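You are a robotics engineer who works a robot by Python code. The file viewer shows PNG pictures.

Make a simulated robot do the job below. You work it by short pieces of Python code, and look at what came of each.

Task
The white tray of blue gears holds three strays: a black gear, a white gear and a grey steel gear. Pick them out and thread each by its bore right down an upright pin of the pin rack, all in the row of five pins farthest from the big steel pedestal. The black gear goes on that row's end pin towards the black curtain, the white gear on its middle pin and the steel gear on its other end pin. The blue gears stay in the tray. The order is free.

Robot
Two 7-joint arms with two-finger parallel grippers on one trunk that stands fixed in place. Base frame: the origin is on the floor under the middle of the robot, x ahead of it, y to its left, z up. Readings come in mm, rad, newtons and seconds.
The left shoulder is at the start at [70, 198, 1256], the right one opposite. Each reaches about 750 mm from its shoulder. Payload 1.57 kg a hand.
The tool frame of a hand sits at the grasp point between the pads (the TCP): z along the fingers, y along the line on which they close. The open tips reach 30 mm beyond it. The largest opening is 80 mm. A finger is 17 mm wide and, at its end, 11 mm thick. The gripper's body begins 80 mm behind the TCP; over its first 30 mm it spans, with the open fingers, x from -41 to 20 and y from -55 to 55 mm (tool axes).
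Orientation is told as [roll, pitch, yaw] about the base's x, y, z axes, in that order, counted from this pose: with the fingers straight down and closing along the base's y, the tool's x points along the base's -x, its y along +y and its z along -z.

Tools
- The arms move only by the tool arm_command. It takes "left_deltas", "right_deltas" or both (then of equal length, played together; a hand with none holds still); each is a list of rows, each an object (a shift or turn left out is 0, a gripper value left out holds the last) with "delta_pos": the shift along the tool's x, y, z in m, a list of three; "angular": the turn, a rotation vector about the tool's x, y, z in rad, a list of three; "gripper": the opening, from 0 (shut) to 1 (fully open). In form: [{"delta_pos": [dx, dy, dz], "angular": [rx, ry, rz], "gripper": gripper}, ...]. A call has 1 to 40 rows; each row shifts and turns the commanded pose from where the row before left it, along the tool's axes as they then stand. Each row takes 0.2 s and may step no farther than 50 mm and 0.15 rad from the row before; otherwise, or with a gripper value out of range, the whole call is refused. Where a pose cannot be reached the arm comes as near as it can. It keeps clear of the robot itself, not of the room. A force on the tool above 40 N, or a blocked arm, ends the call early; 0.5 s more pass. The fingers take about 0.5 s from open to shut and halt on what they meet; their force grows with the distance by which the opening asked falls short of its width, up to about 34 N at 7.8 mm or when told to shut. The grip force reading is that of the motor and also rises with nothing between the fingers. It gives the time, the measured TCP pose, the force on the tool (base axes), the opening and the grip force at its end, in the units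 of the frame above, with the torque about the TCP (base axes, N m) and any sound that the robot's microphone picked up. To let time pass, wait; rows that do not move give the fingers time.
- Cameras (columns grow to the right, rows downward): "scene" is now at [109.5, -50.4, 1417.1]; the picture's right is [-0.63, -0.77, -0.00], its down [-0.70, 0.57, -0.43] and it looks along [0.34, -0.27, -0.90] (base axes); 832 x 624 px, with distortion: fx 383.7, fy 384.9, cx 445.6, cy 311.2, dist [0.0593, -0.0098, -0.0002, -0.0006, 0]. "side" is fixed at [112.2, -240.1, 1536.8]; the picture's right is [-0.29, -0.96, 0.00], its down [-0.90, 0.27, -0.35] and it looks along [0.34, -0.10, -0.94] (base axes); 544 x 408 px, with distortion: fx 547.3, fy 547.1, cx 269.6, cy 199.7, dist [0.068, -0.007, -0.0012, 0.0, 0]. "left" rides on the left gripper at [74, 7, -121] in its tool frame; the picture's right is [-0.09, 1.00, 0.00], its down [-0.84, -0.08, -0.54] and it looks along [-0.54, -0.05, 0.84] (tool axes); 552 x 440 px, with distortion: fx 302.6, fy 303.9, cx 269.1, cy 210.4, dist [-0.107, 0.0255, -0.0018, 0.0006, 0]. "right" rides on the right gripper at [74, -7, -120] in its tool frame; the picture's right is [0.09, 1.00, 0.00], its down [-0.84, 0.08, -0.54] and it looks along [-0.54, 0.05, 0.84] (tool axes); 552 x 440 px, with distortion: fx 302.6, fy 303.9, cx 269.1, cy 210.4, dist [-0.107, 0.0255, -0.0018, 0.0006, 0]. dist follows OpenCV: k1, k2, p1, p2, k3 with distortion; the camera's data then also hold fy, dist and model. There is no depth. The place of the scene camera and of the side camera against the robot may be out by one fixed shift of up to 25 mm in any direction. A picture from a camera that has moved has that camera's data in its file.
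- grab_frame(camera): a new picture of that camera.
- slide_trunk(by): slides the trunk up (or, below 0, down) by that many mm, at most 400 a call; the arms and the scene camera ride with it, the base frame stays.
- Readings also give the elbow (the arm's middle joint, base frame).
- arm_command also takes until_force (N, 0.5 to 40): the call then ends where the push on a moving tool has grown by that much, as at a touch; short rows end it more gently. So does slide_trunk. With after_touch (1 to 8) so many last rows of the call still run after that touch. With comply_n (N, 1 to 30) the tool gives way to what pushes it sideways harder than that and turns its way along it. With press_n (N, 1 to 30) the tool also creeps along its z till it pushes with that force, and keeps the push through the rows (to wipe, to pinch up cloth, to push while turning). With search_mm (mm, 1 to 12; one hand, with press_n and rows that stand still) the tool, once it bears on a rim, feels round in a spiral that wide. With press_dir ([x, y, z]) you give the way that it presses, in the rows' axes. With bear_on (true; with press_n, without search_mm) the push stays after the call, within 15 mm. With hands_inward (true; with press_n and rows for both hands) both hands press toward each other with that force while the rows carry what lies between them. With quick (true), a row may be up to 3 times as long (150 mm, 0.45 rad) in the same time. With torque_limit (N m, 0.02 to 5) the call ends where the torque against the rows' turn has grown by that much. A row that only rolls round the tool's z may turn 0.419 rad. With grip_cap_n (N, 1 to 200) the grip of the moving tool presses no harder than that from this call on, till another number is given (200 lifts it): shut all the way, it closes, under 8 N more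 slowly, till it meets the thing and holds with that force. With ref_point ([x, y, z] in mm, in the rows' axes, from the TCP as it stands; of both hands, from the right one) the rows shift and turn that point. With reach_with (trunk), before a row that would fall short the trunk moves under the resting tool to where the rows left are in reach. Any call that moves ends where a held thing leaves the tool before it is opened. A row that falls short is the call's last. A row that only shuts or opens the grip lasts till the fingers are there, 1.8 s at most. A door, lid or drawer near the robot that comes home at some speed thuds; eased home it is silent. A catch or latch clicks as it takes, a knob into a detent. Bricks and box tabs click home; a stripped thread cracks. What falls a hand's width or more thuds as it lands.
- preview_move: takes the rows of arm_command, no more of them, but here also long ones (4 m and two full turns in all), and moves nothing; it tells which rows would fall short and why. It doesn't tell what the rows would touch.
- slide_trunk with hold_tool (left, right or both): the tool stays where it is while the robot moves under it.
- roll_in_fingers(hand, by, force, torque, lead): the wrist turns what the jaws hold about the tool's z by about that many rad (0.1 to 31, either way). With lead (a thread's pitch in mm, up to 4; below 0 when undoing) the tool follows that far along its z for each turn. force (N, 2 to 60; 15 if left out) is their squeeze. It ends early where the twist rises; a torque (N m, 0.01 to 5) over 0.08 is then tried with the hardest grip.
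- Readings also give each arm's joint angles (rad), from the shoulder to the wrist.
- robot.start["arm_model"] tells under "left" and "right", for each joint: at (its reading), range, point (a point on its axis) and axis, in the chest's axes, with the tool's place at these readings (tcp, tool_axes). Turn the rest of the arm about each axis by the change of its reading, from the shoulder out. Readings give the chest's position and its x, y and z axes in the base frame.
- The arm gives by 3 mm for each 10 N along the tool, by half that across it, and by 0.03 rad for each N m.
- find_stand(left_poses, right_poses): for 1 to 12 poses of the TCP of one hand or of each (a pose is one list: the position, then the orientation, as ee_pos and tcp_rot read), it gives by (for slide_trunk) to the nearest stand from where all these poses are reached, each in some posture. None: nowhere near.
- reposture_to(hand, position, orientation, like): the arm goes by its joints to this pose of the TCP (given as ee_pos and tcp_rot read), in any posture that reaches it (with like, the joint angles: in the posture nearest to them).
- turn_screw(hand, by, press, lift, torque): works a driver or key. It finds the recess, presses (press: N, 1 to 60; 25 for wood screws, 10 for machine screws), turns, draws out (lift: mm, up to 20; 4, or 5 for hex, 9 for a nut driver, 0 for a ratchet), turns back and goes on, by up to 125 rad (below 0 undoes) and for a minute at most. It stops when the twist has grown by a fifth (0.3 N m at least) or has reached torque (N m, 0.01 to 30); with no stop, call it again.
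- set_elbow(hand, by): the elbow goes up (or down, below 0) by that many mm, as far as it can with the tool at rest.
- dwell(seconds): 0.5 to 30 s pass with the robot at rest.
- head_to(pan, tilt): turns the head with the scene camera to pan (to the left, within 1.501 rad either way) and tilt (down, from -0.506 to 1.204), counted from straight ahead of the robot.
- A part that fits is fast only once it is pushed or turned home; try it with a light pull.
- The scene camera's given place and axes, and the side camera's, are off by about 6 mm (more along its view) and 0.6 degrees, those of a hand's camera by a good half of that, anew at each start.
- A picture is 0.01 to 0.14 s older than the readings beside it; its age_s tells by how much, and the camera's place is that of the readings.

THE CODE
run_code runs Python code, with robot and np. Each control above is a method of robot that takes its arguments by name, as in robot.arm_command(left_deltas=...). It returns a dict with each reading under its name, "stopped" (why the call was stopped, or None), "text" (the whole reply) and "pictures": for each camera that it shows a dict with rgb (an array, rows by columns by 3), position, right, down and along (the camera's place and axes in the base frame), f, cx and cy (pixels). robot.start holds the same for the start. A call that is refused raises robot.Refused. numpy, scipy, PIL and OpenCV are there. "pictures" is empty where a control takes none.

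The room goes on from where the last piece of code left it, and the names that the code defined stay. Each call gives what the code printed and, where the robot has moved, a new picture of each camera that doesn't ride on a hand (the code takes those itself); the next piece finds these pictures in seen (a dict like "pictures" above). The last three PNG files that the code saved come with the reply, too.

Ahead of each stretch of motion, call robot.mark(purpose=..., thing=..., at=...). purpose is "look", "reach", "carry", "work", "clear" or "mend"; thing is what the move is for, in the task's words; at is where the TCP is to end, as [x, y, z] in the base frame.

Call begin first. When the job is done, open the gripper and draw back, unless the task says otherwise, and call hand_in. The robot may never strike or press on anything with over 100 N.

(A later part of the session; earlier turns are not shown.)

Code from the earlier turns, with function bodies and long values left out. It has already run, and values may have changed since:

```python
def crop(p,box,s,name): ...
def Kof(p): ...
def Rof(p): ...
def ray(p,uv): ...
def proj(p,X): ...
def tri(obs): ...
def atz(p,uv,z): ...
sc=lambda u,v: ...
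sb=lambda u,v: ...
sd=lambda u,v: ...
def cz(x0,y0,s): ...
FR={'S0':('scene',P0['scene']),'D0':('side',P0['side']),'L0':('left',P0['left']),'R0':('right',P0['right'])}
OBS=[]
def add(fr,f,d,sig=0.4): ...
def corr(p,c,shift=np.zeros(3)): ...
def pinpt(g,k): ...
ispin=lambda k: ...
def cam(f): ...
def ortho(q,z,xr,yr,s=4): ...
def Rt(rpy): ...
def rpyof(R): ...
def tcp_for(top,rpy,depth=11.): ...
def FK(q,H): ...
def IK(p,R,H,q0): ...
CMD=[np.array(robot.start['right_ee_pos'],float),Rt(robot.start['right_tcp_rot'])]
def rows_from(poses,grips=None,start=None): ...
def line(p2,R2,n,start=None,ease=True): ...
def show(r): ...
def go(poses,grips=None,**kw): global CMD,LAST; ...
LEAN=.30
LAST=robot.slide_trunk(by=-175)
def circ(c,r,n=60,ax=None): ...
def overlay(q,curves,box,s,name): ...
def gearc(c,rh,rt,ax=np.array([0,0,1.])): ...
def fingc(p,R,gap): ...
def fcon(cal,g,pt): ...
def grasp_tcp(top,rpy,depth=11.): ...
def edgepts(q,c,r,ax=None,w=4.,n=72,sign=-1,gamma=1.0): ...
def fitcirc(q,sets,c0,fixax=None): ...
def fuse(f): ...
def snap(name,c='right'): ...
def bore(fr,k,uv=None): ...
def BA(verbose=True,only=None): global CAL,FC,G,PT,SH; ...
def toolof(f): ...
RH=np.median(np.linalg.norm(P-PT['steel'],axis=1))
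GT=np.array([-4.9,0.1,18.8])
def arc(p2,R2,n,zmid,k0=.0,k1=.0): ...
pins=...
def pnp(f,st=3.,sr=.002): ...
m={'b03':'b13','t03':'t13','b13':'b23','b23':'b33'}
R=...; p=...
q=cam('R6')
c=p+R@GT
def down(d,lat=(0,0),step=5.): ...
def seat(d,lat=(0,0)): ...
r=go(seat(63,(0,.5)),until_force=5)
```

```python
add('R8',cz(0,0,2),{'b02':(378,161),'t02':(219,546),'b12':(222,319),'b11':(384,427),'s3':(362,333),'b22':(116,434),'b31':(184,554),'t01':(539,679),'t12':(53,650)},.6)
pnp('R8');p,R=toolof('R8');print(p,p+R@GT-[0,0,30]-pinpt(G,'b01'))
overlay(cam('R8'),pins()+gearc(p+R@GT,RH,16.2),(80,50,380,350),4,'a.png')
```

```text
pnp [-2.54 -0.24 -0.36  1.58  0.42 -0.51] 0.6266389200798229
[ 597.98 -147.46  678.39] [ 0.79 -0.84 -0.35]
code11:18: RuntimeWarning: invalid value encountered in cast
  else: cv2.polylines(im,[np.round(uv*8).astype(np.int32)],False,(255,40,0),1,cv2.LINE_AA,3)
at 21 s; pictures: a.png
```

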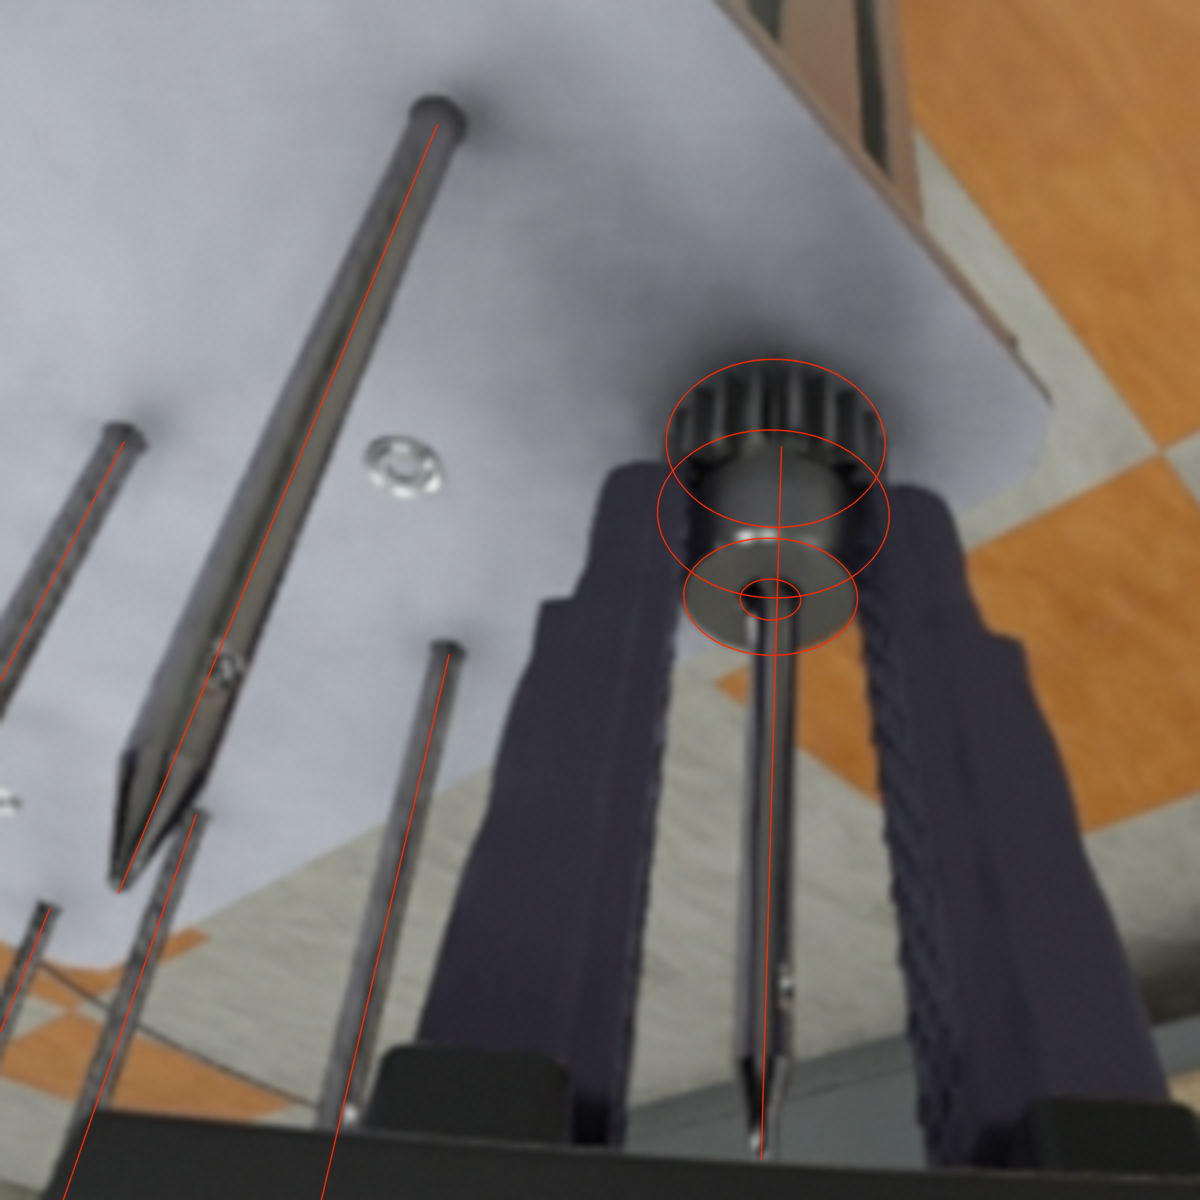

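```python
def release_to(p2,R2,thing,nxt,at2,n,gap=.58,z=(850,835)):
    global CMD
    p,R=CMD
    robot.mark(purpose='clear',thing=thing,at=[float(v) for v in p+[0,0,105]])
    go([(p,R)]+line(p+[0,0,105],R,6),[gap]*7)
    if nxt:
        robot.mark(purpose='reach',thing=nxt,at=[float(v) for v in at2])
        path=arc(p2,R2,n,z,.15,.1)
        pv=robot.preview_move(right_deltas=rows_from(path))['text'];print(pv)
        print(np.array([a+b[:,2]*30 for a,b in path]).round(0).tolist())
        if 'every row' in pv and not LAST['stopped']: go(path)
oW=[0,-LEAN,-.6]
pgW=grasp_tcp(PT['white'],oW,10)
release_to(pgW+[0,0,40],Rt(oW),'grey steel gear','white gear',pgW,15,z=(825,815))
snap('R9');snap('S9','scene')
overlay(cam('R9'),gearc(PT['white'],14,19.5),(150,40,420,270),4,'a.png');crop(FR['S9'][1],(290,170,400,270),9,'b.png')
```

```text
cmd [ 597.35 -144.96  781.24] [0.0, -0.3, -0.0]
t 22.8 stopped None pos [597.3, -145.5, 781.1] rot [0.001, -0.301, -0.004] F [-0.4, 0.4, 0.2] T [0.01, 0.05, 0.0] gap 46.3 grip 0.0 q [0.833, 0.307, -0.799, 1.339, 0.574, -1.545, 0.641] chest [2.2, -0.6, 1081.0]
every row is in reach
[[598.0, -156.0, 759.0], [585.0, -173.0, 766.0], [568.0, -194.0, 771.0], [549.0, -220.0, 776.0], [526.0, -249.0, 779.0], [502.0, -281.0, 781.0], [476.0, -314.0, 781.0], [450.0, -348.0, 781.0], [425.0, -381.0, 779.0], [400.0, -413.0, 776.0], [378.0, -442.0, 773.0], [358.0, -468.0, 768.0], [341.0, -489.0, 762.0], [328.0, -506.0, 756.0], [320.0, -517.0, 748.0]]
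cmd [ 312.61 -511.93  777.1 ] [0.0, -0.3, -0.6]
t 26.3 stopped None pos [312.3, -513.5, 777.0] rot [-0.002, -0.301, -0.596] F [-1.1, -1.0, 0.5] T [0.0, 0.01, -0.02] gap 46.3 grip 0.0 q [-0.534, 0.674, 0.663, 2.091, 0.73, -1.58, 0.464] chest [1.7, -1.4, 1081.3]
at 26 s; pictures: scene, side, a.png, b.png
```

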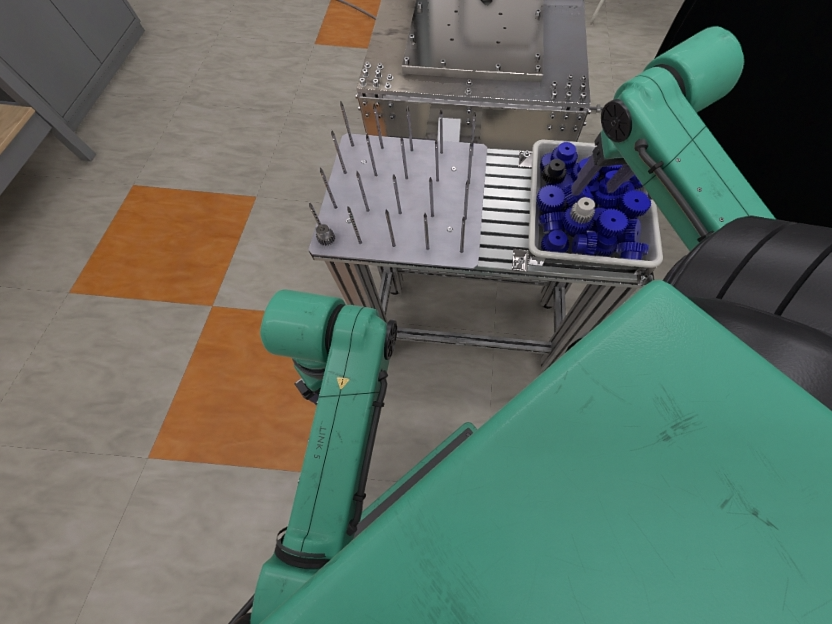

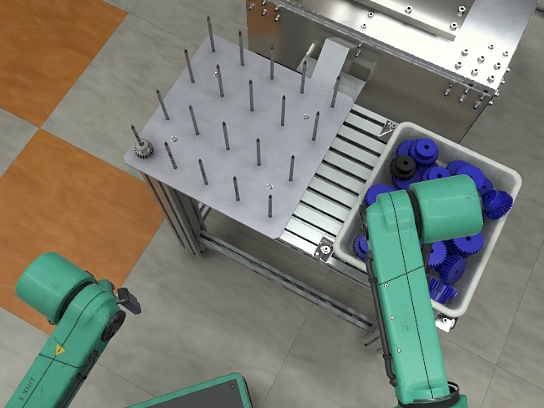

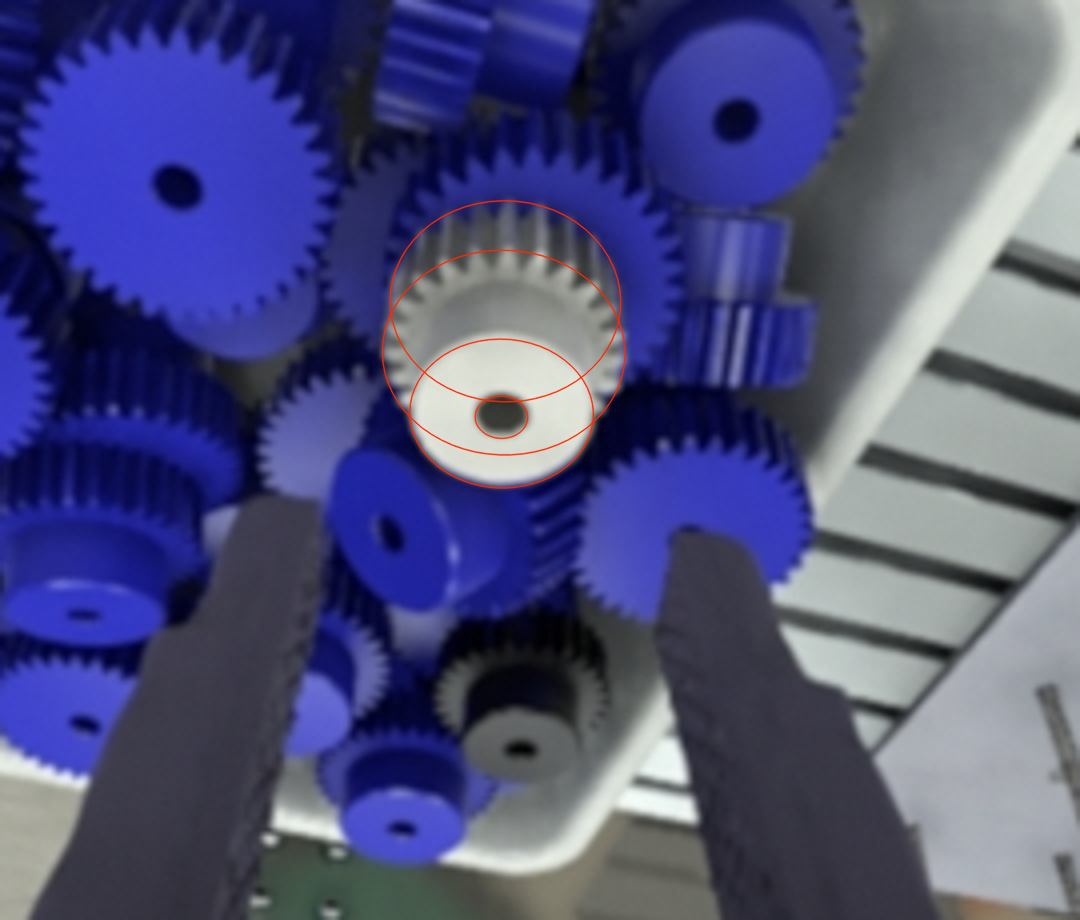

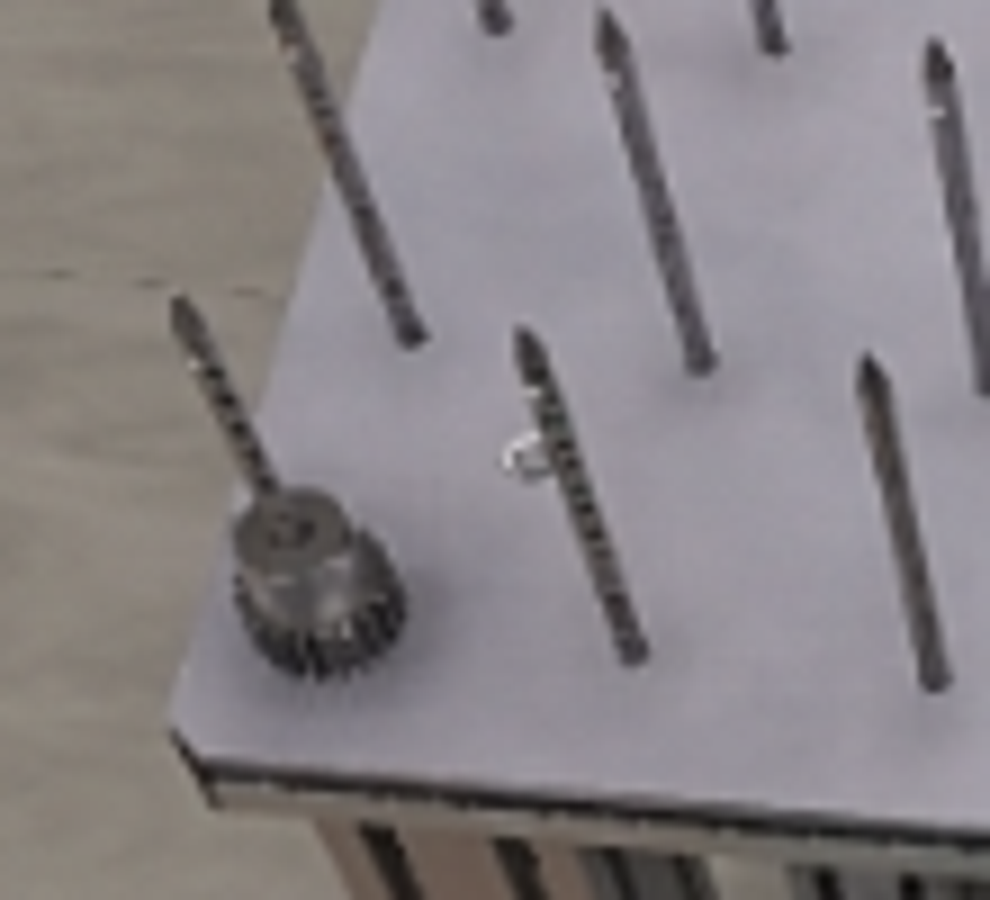

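```python
for k in ['white','F','black','D']: OBS.append(('R9',k,bore('R9',k),.25))
add('R9',cz(150,40,4),{'C':(86,724),'G':(84,614),'H':(390,535)})
pnp('R9',1.,.0015);p,R=toolof('R9');print(p,CMD[0],rpyof(R).round(3).tolist())
q=cam('R9');e1,_=edgepts(q,PT['white'],14,w=2.5);P=np.array([atz(q,u,PT['white'][2]) for u in e1]);RW=np.median(np.linalg.norm(P-PT['white'],axis=1));print('hub r',RW,fitcirc(q,[(e1,RW,0)],PT['white']))
d=pgW-p;print(d)
go(line(CMD[0]+d,CMD[1],5))
snap('R10')
if abs(LAST['right_force'][2])<3 and not LAST['stopped']:
    go([tuple(CMD)]*2,[0,0],grip_cap_n=30);snap('R11')
    overlay(cam('R11'),gearc(PT['white'],RW,19.5),(190,110,400,250),6,'b.png')
overlay(cam('R10'),gearc(PT['white'],RW,19.5),(190,110,400,250),6,'a.png')
```

```text
R9 white [275.01 143.09] r 3.8 sd 0.11
R9 F [333.58  69.84] r 3.88 sd 0.06
R9 black [279.67 227.08] r 3.59 sd 0.8
R9 D [250.18 246.72] r 3.31 sd 0.34
pnp [-0.12  0.56 -0.43  0.23 -0.11  0.58] 0.387341300207588
[ 313.24 -512.74  777.89] [ 312.61 -511.93  777.1 ] [-0.003, -0.3, -0.596]
hub r 14.073466731729482 (array([ 318.6 , -516.07,  718.33]), array([-0.01,  0.01,  1.  ]), np.float64(0.14120220914756385))
[ -0.64   0.82 -40.79]
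cmd [ 311.97 -511.11  736.32] [0.0, -0.3, -0.6]
t 27.5 stopped None pos [311.0, -513.4, 734.6] rot [-0.004, -0.299, -0.596] F [-0.3, -0.3, -1.4] T [0.0, 0.0, -0.01] gap 46.3 grip 0.0 q [-0.543, 0.635, 0.576, 2.014, 0.663, -1.457, 0.449] chest [1.7, -1.6, 1081.3]
cmd [ 311.97 -511.11  736.32] [0.0, -0.3, -0.6]
t 28.7 stopped None pos [312.4, -511.1, 734.8] rot [0.0, -0.301, -0.596] F [0.0, 0.9, 0.6] T [0.01, -0.02, 0.0] gap 26.3 grip 30.8 q [-0.543, 0.634, 0.578, 2.018, 0.663, -1.456, 0.449] chest [1.6, -1.4, 1081.3]
at 29 s; pictures: scene, side, b.png, a.png
```

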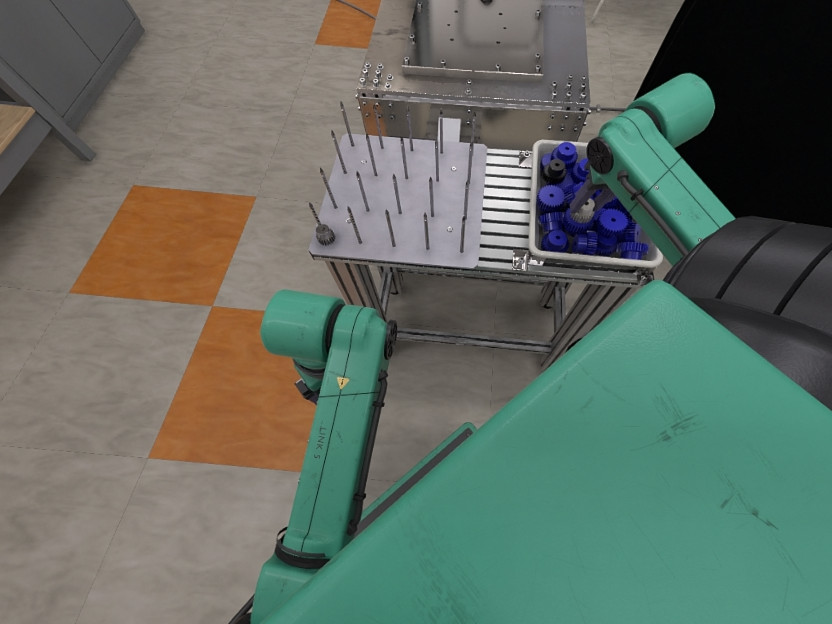

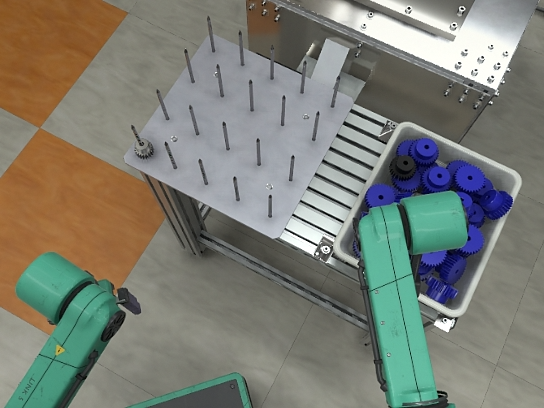

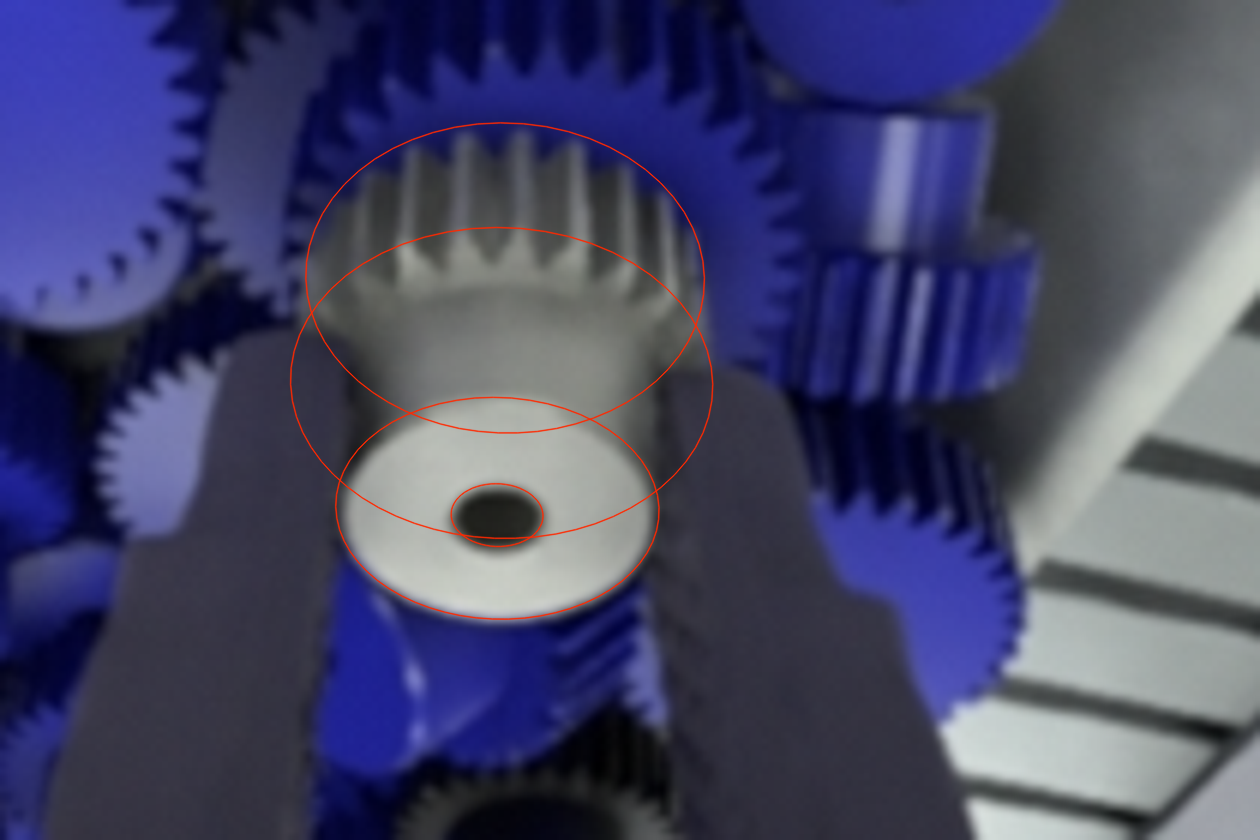

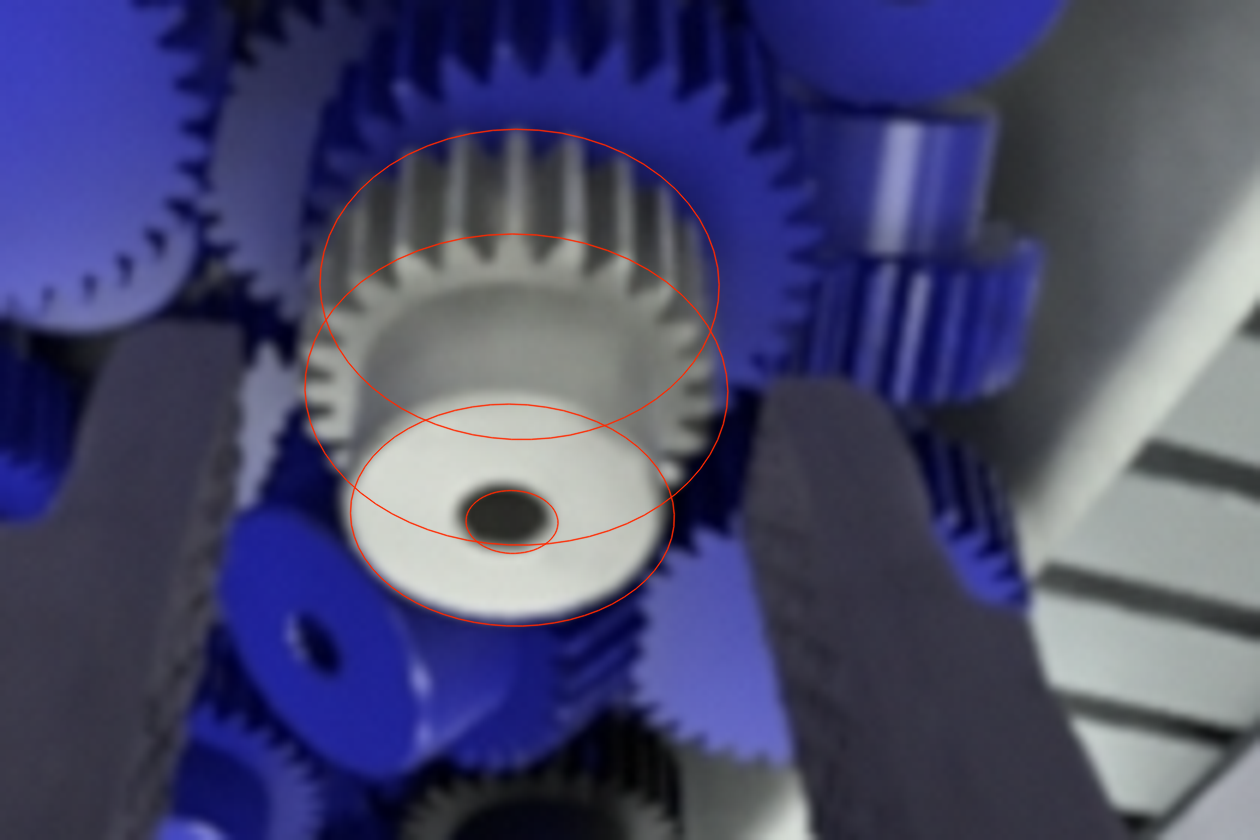

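```python
for k in ['white','F']: OBS.append(('R10',k,bore('R10',k),.25))
add('R10',cz(190,110,6),{'H':(315,641)},.6)
pnp('R10',1.,.0015)
OBS.append(('R11','F',bore('R11','F'),.25));pnp('R11',.7,.001)
for f,uv in(('R10',(504,516)),('R11',(497,519))):
    p,R=toolof(f);c=atz(cam(f),bore(f,'white',cz(190,110,6)(*uv)),PT['white'][2]);print(p,c,R.T@(c-p))
GTW=R.T@(c-p)
oP3=[0,-LEAN,-.3];RP=Rt(oP3)
ph=pinpt(G,'t03')+[0,.8,30+30]-RP@GTW
robot.mark(purpose='carry',thing='white gear',at=[float(v) for v in pinpt(G,'b03')+[0,0,30]-RP@GTW])
path=arc(ph,RP,16,(850,830),.0,.25)
print(np.array([p+R@GTW-[0,0,30] for p,R in path]).round(0).tolist())
pv=robot.preview_move(right_deltas=rows_from(path))['text'];print(pv)
if 'every row' in pv and np.linalg.norm(GTW-[-2.5,0,18])<3:
    go(path);snap('R12');snap('S12','scene');snap('D12','side')
    crop(FR['R12'][1],(0,0,552,440),2,'a.png')
    crop(FR['R12'][1],(150,20,410,240),5,'b.png')
    for r_ in range(4):
        print([(k,(proj(cam('R12'),pinpt(G,k))*2).round(0).tolist()) for c_ in range(1,6) for k in ('b%d%d'%(r_,c_),'t%d%d'%(r_,c_))])
```

```text
R10 white [273.44 195.69] r 3.93 sd 0.1
R10 F [341.25 103.45] r 3.87 sd 0.07
pnp [ 0.67  0.46 -0.49  0.84 -0.19  0.49] 0.8981056804170966
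R11 F [340.41 102.96] r 3.85 sd 0.07
pnp [-0.23 -0.02  0.05  0.    0.09  0.03] 0.12864575251511035
R10 white [273.45 195.69] r 3.97 sd 0.11
[ 311.79 -512.03  735.81] [ 318.8  -516.18  718.44] [-2.65  0.58 18.99]
R11 white [272.49 196.26] r 3.97 sd 0.08
[ 312.1  -511.88  735.58] [ 319.13 -516.52  718.44] [-2.97  0.11 18.86]
[[320.0, -515.0, 701.0], [322.0, -511.0, 716.0], [329.0, -502.0, 733.0], [339.0, -487.0, 748.0], [353.0, -467.0, 760.0], [370.0, -444.0, 768.0], [387.0, -419.0, 774.0], [406.0, -393.0, 777.0], [424.0, -367.0, 778.0], [442.0, -341.0, 778.0], [459.0, -317.0, 777.0], [475.0, -295.0, 775.0], [488.0, -276.0, 772.0], [500.0, -260.0, 769.0], [509.0, -247.0, 766.0], [516.0, -237.0, 764.0]]
every row is in reach
cmd [ 507.57 -234.84  810.98] [-0.0, -0.3, -0.3]
t 30.1 stopped stopped in row 6 (right hand): the held thing left the tool; the commanded pose is now the measured one pos [352.0, -457.1, 811.0] rot [-0.004, -0.302, -0.519] F [-0.6, 1.0, 0.4] T [-0.02, -0.01, -0.02] gap 2.9 grip 0.0 q [-0.443, 0.766, 0.534, 2.217, 0.756, -1.686, 0.607] chest [3.0, -2.3, 1081.1]
[('b01', [1202.0, 318.0]), ('t01', [1354.0, 455.0]), ('b02', [1136.0, 283.0]), ('t02', [1273.0, 422.0]), ('b03', [1062.0, 243.0]), ('t03', [1188.0, 384.0]), ('b04', [977.0, 198.0]), ('t04', [1092.0, 339.0]), ('b05', [877.0, 146.0]), ('t05', [976.0, 284.0])]
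[('b11', [1080.0, 399.0]), ('t11', [1170.0, 530.0]), ('b12', [1018.0, 373.0]), ('t12', [1102.0, 508.0]), ('b13', [948.0, 344.0]), ('t13', [1025.0, 483.0]), ('b14', [867.0, 311.0]), ('t14', [935.0, 454.0]), ('b15', [775.0, 274.0]), ('t15', [827.0, 419.0])]
[('b21', [971.0, 472.0]), ('t21', [1028.0, 593.0]), ('b22', [911.0, 453.0]), ('t22', [964.0, 579.0]), ('b23', [845.0, 432.0]), ('t23', [890.0, 563.0]), ('b24', [770.0, 409.0]), ('t24', [806.0, 544.0]), ('b25', [687.0, 383.0]), ('t25', [710.0, 522.0])]
[('b31', [895.0, 521.0]), ('t31', [936.0, 634.0]), ('b32', [838.0, 506.0]), ('t32', [874.0, 624.0]), ('b33', [776.0, 490.0]), ('t33', [805.0, 612.0]), ('b34', [707.0, 472.0]), ('t34', [727.0, 597.0]), ('b35', [631.0, 452.0]), ('t35', [640.0, 581.0])]
at 30 s; pictures: scene, side, a.png, b.png
```

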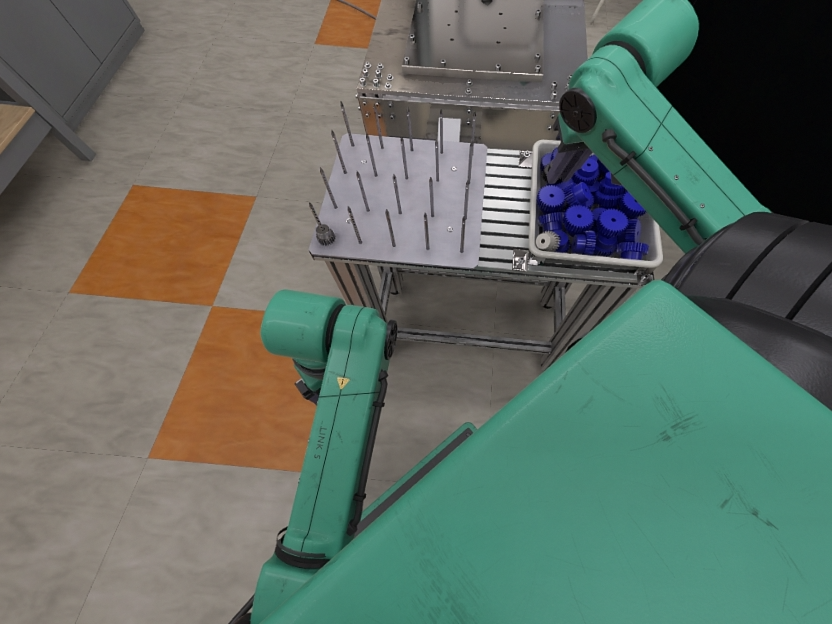

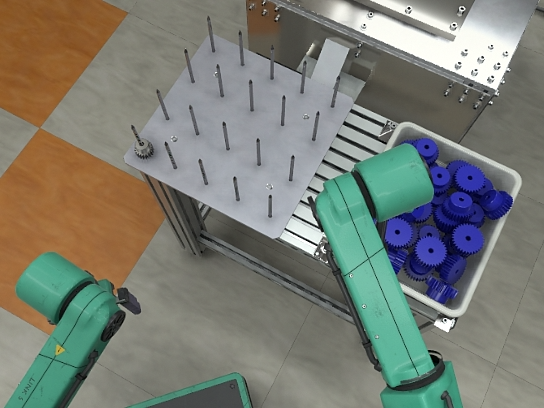

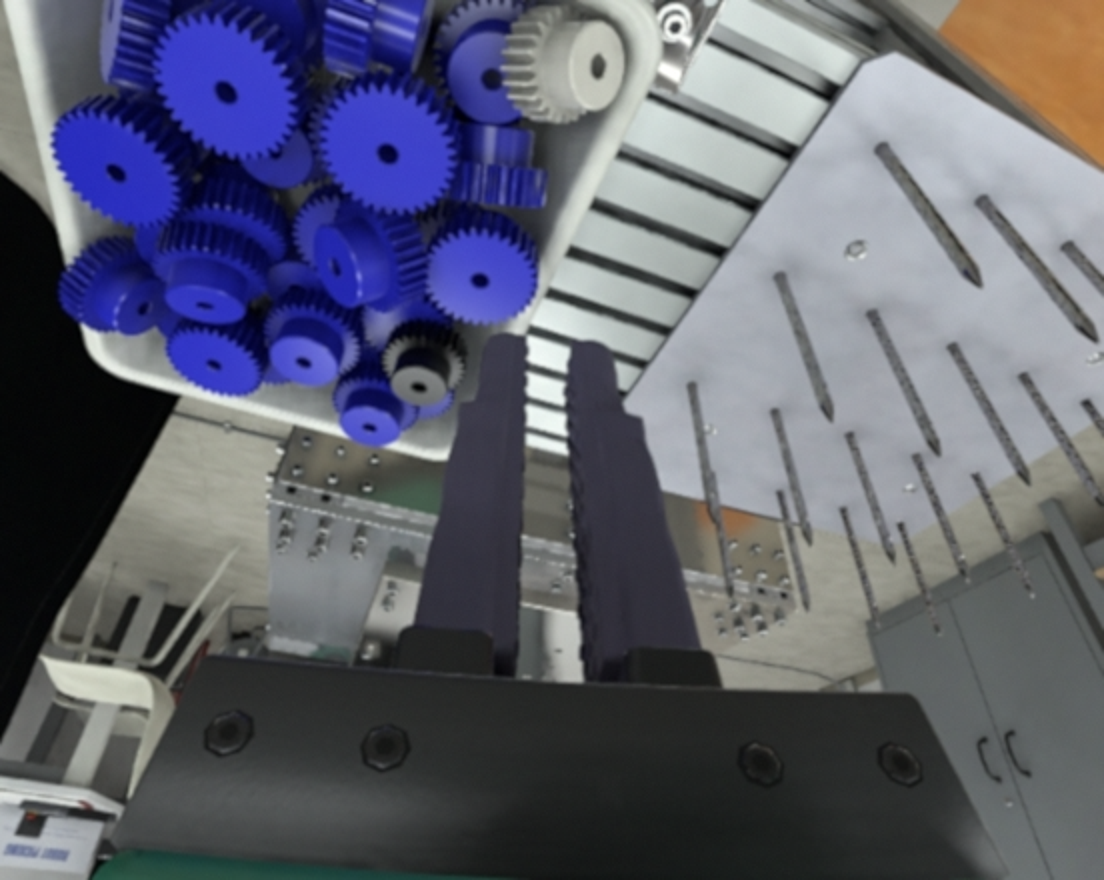

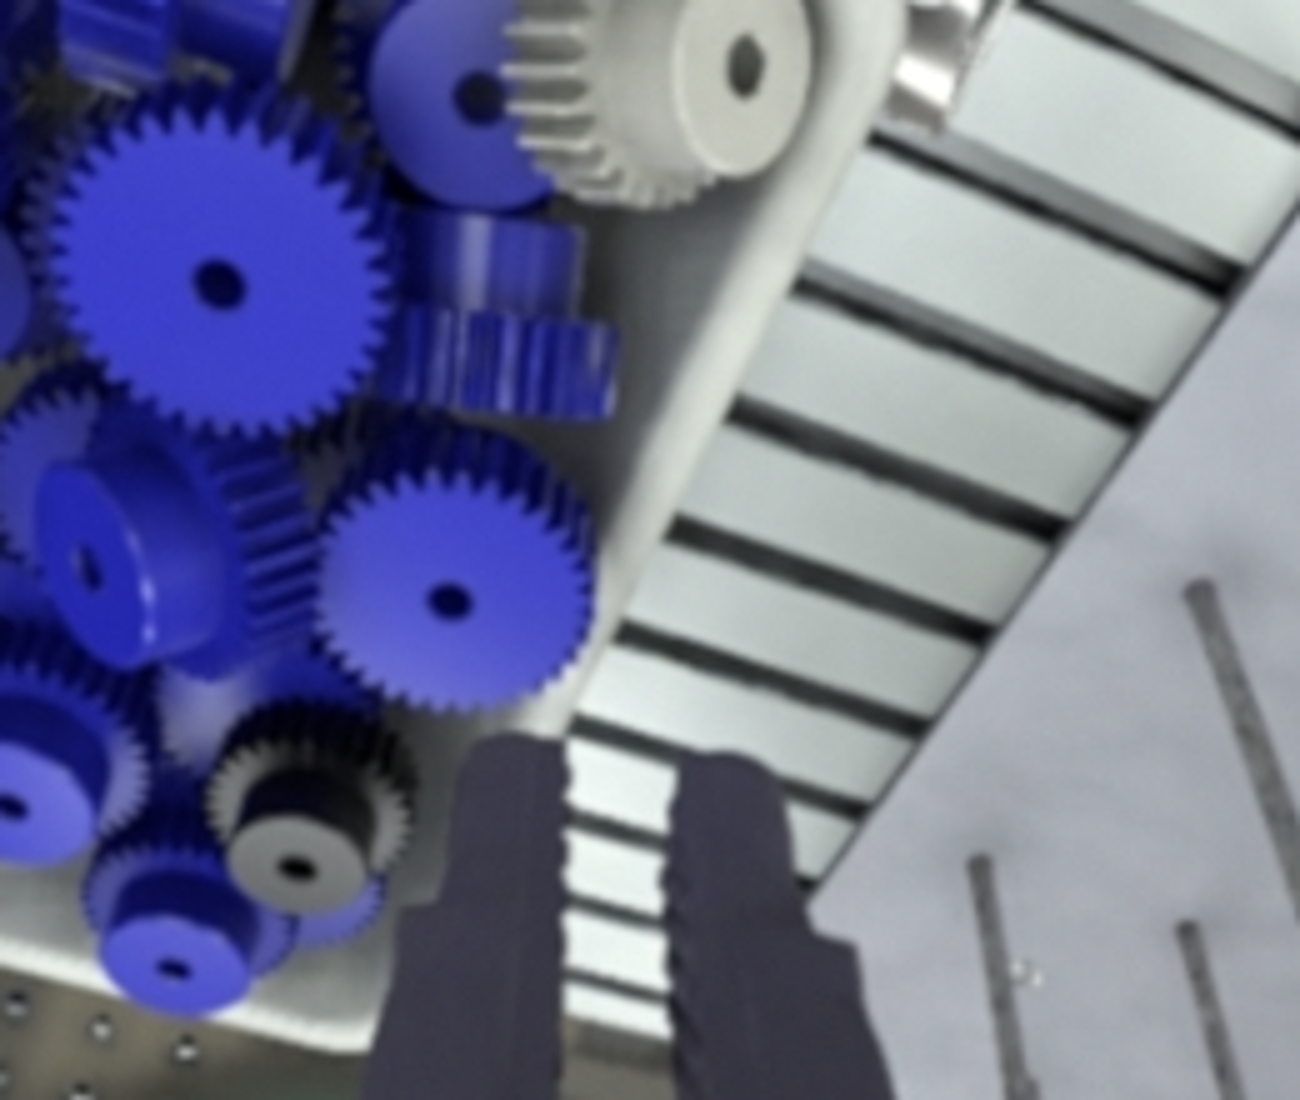

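```python
print(LAST['text'])
snap('R13');snap('S13','scene');snap('L13','left')
print(FR['R12'][1]['position'],FR['R13'][1]['position'])
crop(FR['R13'][1],(190,0,370,120),7,'a.png');crop(FR['S13'][1],(510,195,600,275),12,'b.png');crop(FR['R13'][1],(0,0,552,440),2,'c.png')
```

```text
time: 30.1
left_ee_pos: [329.8, -29.2, 672.2]
left_tcp_rot: [0.002, 0.002, 0.001]
left_force: [-0.5, -0.9, 0.4]
left_wrist_torque: [0.0, -0.02, -0.02]
left_finger_gap: 80.0
left_grip_force: 0.1
left_joint angles: [0.051, -0.115, -0.862, 1.707, -0.037, -1.827, 0.859]
left_elbow: [98.5, 149.6, 839.7]
right_ee_pos: [352.0, -457.1, 811.0]
right_tcp_rot: [-0.004, -0.302, -0.519]
right_force: [-0.6, 1.0, 0.4]
right_wrist_torque: [-0.02, -0.01, -0.02]
right_finger_gap: 2.9
right_grip_force: 0.0
right_joint angles: [-0.443, 0.766, 0.534, 2.217, 0.756, -1.686, 0.607]
right_elbow: [20.7, -380.0, 921.6]
right joints allow a turn about the tool's z of: [4.014, -3.84]
trunk travel left (down, up): [-655.0, 285.0]
chest position: [3.0, -2.3, 1081.1]
chest axes: [[1.0, -0.0001, -0.0017], [0.0001, 1.0, 0.0012], [0.0017, -0.0012, 1.0]]
head pan, tilt: [-0.686, 1.121]
stopped in row 6 (right hand): the held thing left the tool; the commanded pose is now the measured one
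[ 255.46 -410.32  904.06] [ 255.46 -410.32  904.06]
at 30 s; pictures: a.png, b.png, c.png
```

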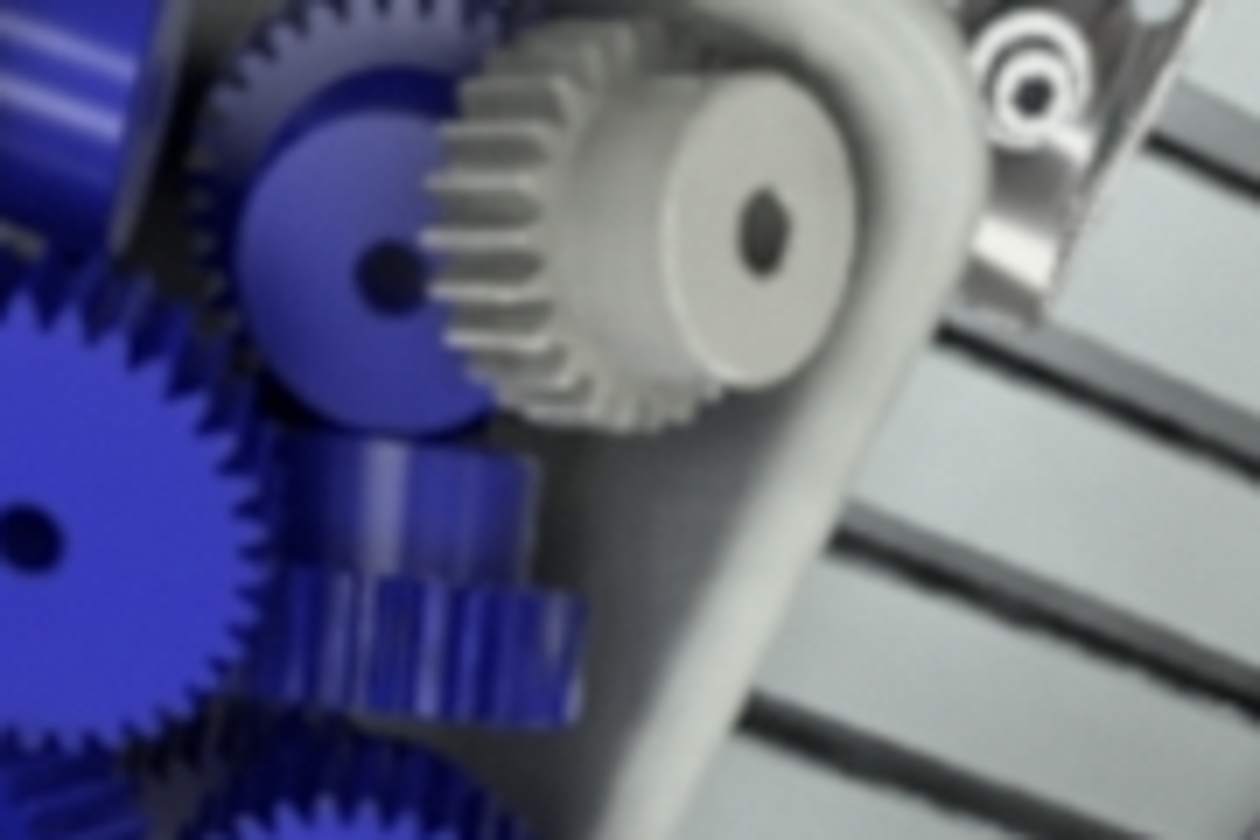

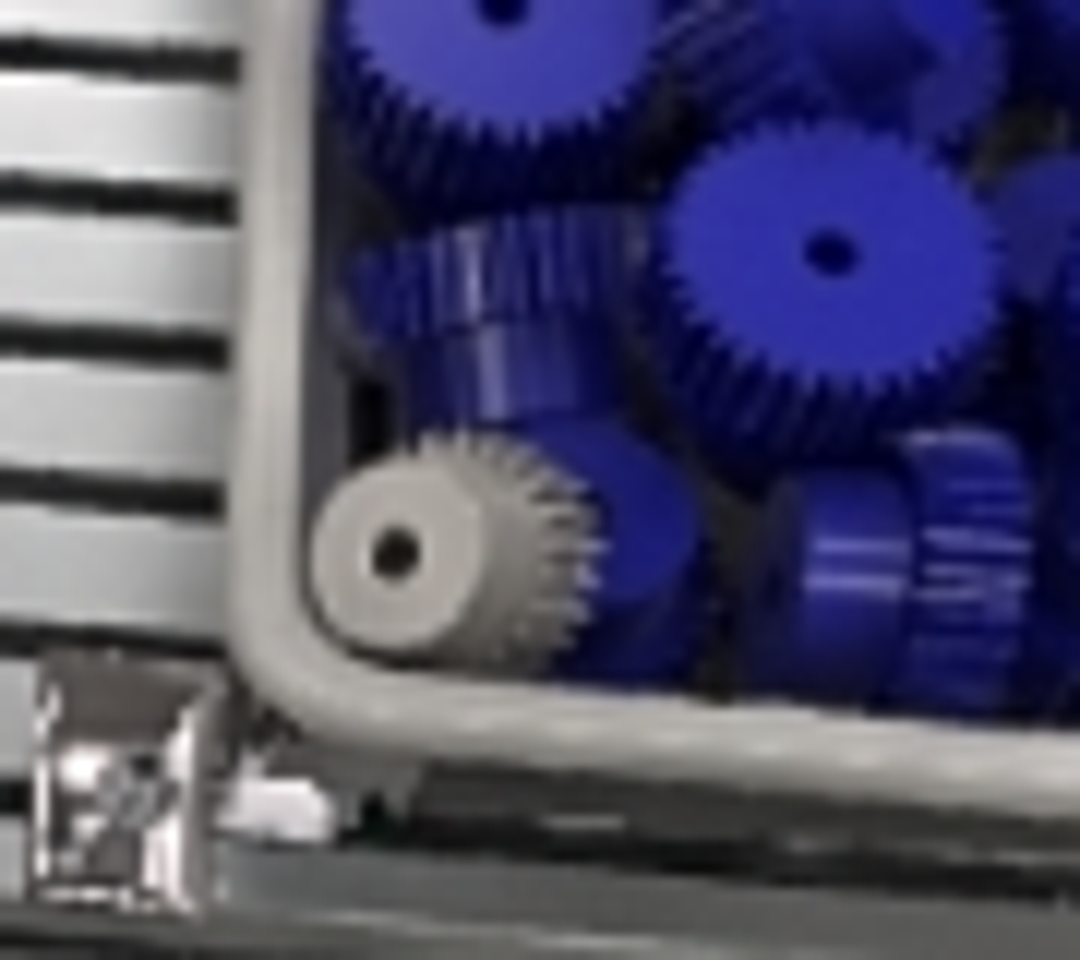

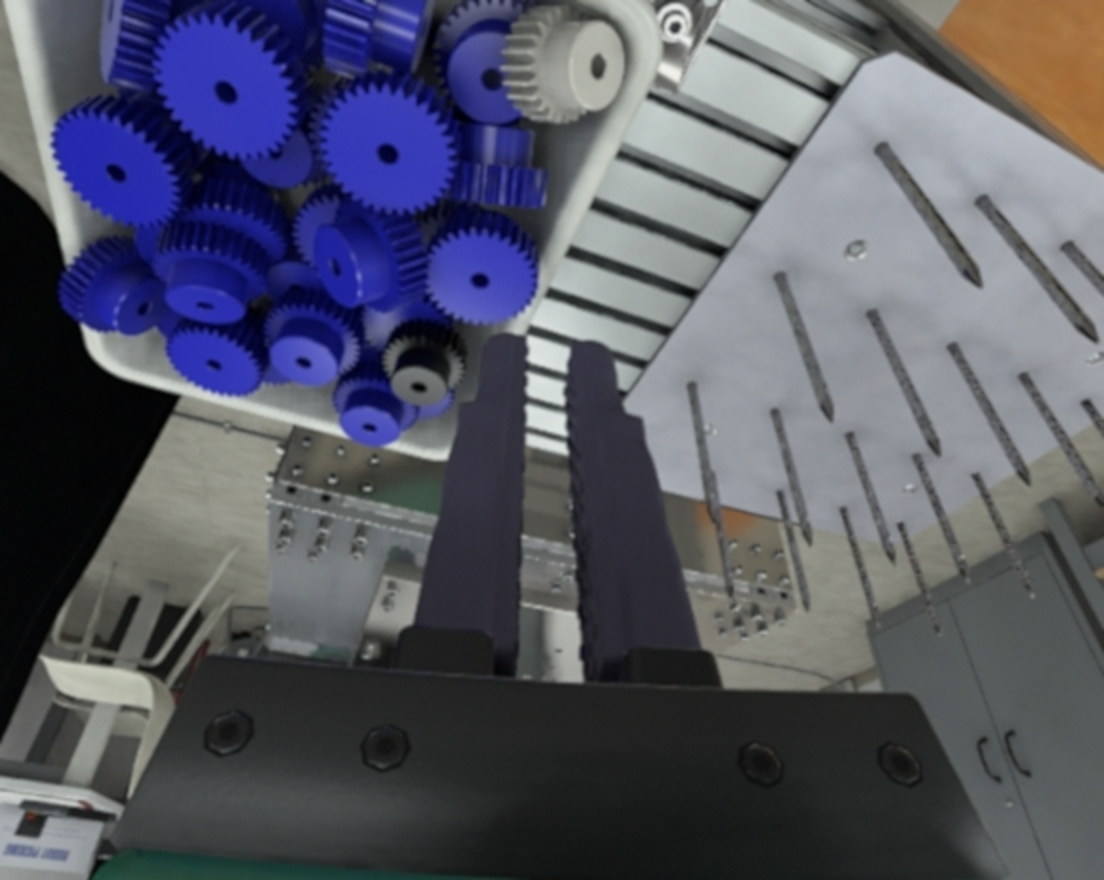

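```python
for k in ['A','B','C','E','black']: OBS.append(('R13',k,bore('R13',k),.3))
add('R13',cz(0,0,2),{'b05':(882,149),'t05':(981,288),'b04':(982,201),'t04':(1097,342),'b15':(780,276),'t15':(831,422),'b14':(872,314),'t14':(939,457),'b13':(953,347),'t13':(1029,486),'b25':(692,385),'b24':(775,411),'s1':(856,250)},.6)
pnp('R13',2.,.002)
for k in ['A','B']: OBS.append(('S13',k,bore('S13',k),.3))
FC['S13']=np.zeros(6)
crop(FR['S13'][1],(300,90,680,280),4,'c.png')
uR=cz(190,0,7)(765,235);uS=cz(510,195,12)(396,551)
cW,e=tri([(cam('R13'),uR),(cam('S13'),uS)]);print(cW,e)
fR=cz(190,0,7);fS=cz(510,195,12)
eR=np.array([fR(*u) for u in [(765,70),(810,90),(845,145),(857,210),(848,290),(810,360),(755,390),(705,368),(672,310),(662,235),(675,160),(712,98)]])
eS=np.array([fS(*u) for u in [(410,455),(460,478),(485,540),(470,605),(425,645),(380,650),(335,620),(312,560),(325,505),(362,468)]])
print(fitcirc(cam('R13'),[(eR,14.1,0)],cW));print(fitcirc(cam('S13'),[(eS,14.1,0)],cW))
_,axW,_=fitcirc(cam('R13'),[(eR,14.1,0)],cW)
overlay(cam('R13'),gearc(cW,14.1,19.5,axW),(190,0,370,120),7,'a.png');overlay(cam('S13'),gearc(cW,14.1,19.5,axW),(510,195,600,275),12,'b.png')
```

```text
R13 A [239.58 139.91] r 3.65 sd 0.06
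R13 B [57.68 86.1 ] r 3.56 sd 0.15
R13 C [106.63 181.86] r 3.26 sd 0.15
R13 E [151.42 180.84] r 3.42 sd 0.15
R13 black [209.06 193.23] r 3.48 sd 0.31
pnp [-1.09 -0.84 -0.79 -0.26  3.39  1.14] 0.5003381306496326
S13 A [551.35 195.08] r 3.63 sd 0.12
S13 B [635.46 200.58] r 2.56 sd 0.69
[ 326.75 -432.55  676.37] [array([0., 0.]), array([0., 0.])]
(array([ 325.53, -432.36,  679.72]), array([0.09, 0.74, 0.67]), np.float64(0.05360619104218383))
(array([ 325.62, -431.13,  678.27]), array([0.1 , 0.81, 0.58]), np.float64(0.114998069006908))
at 30 s; pictures: c.png, a.png, b.png
```

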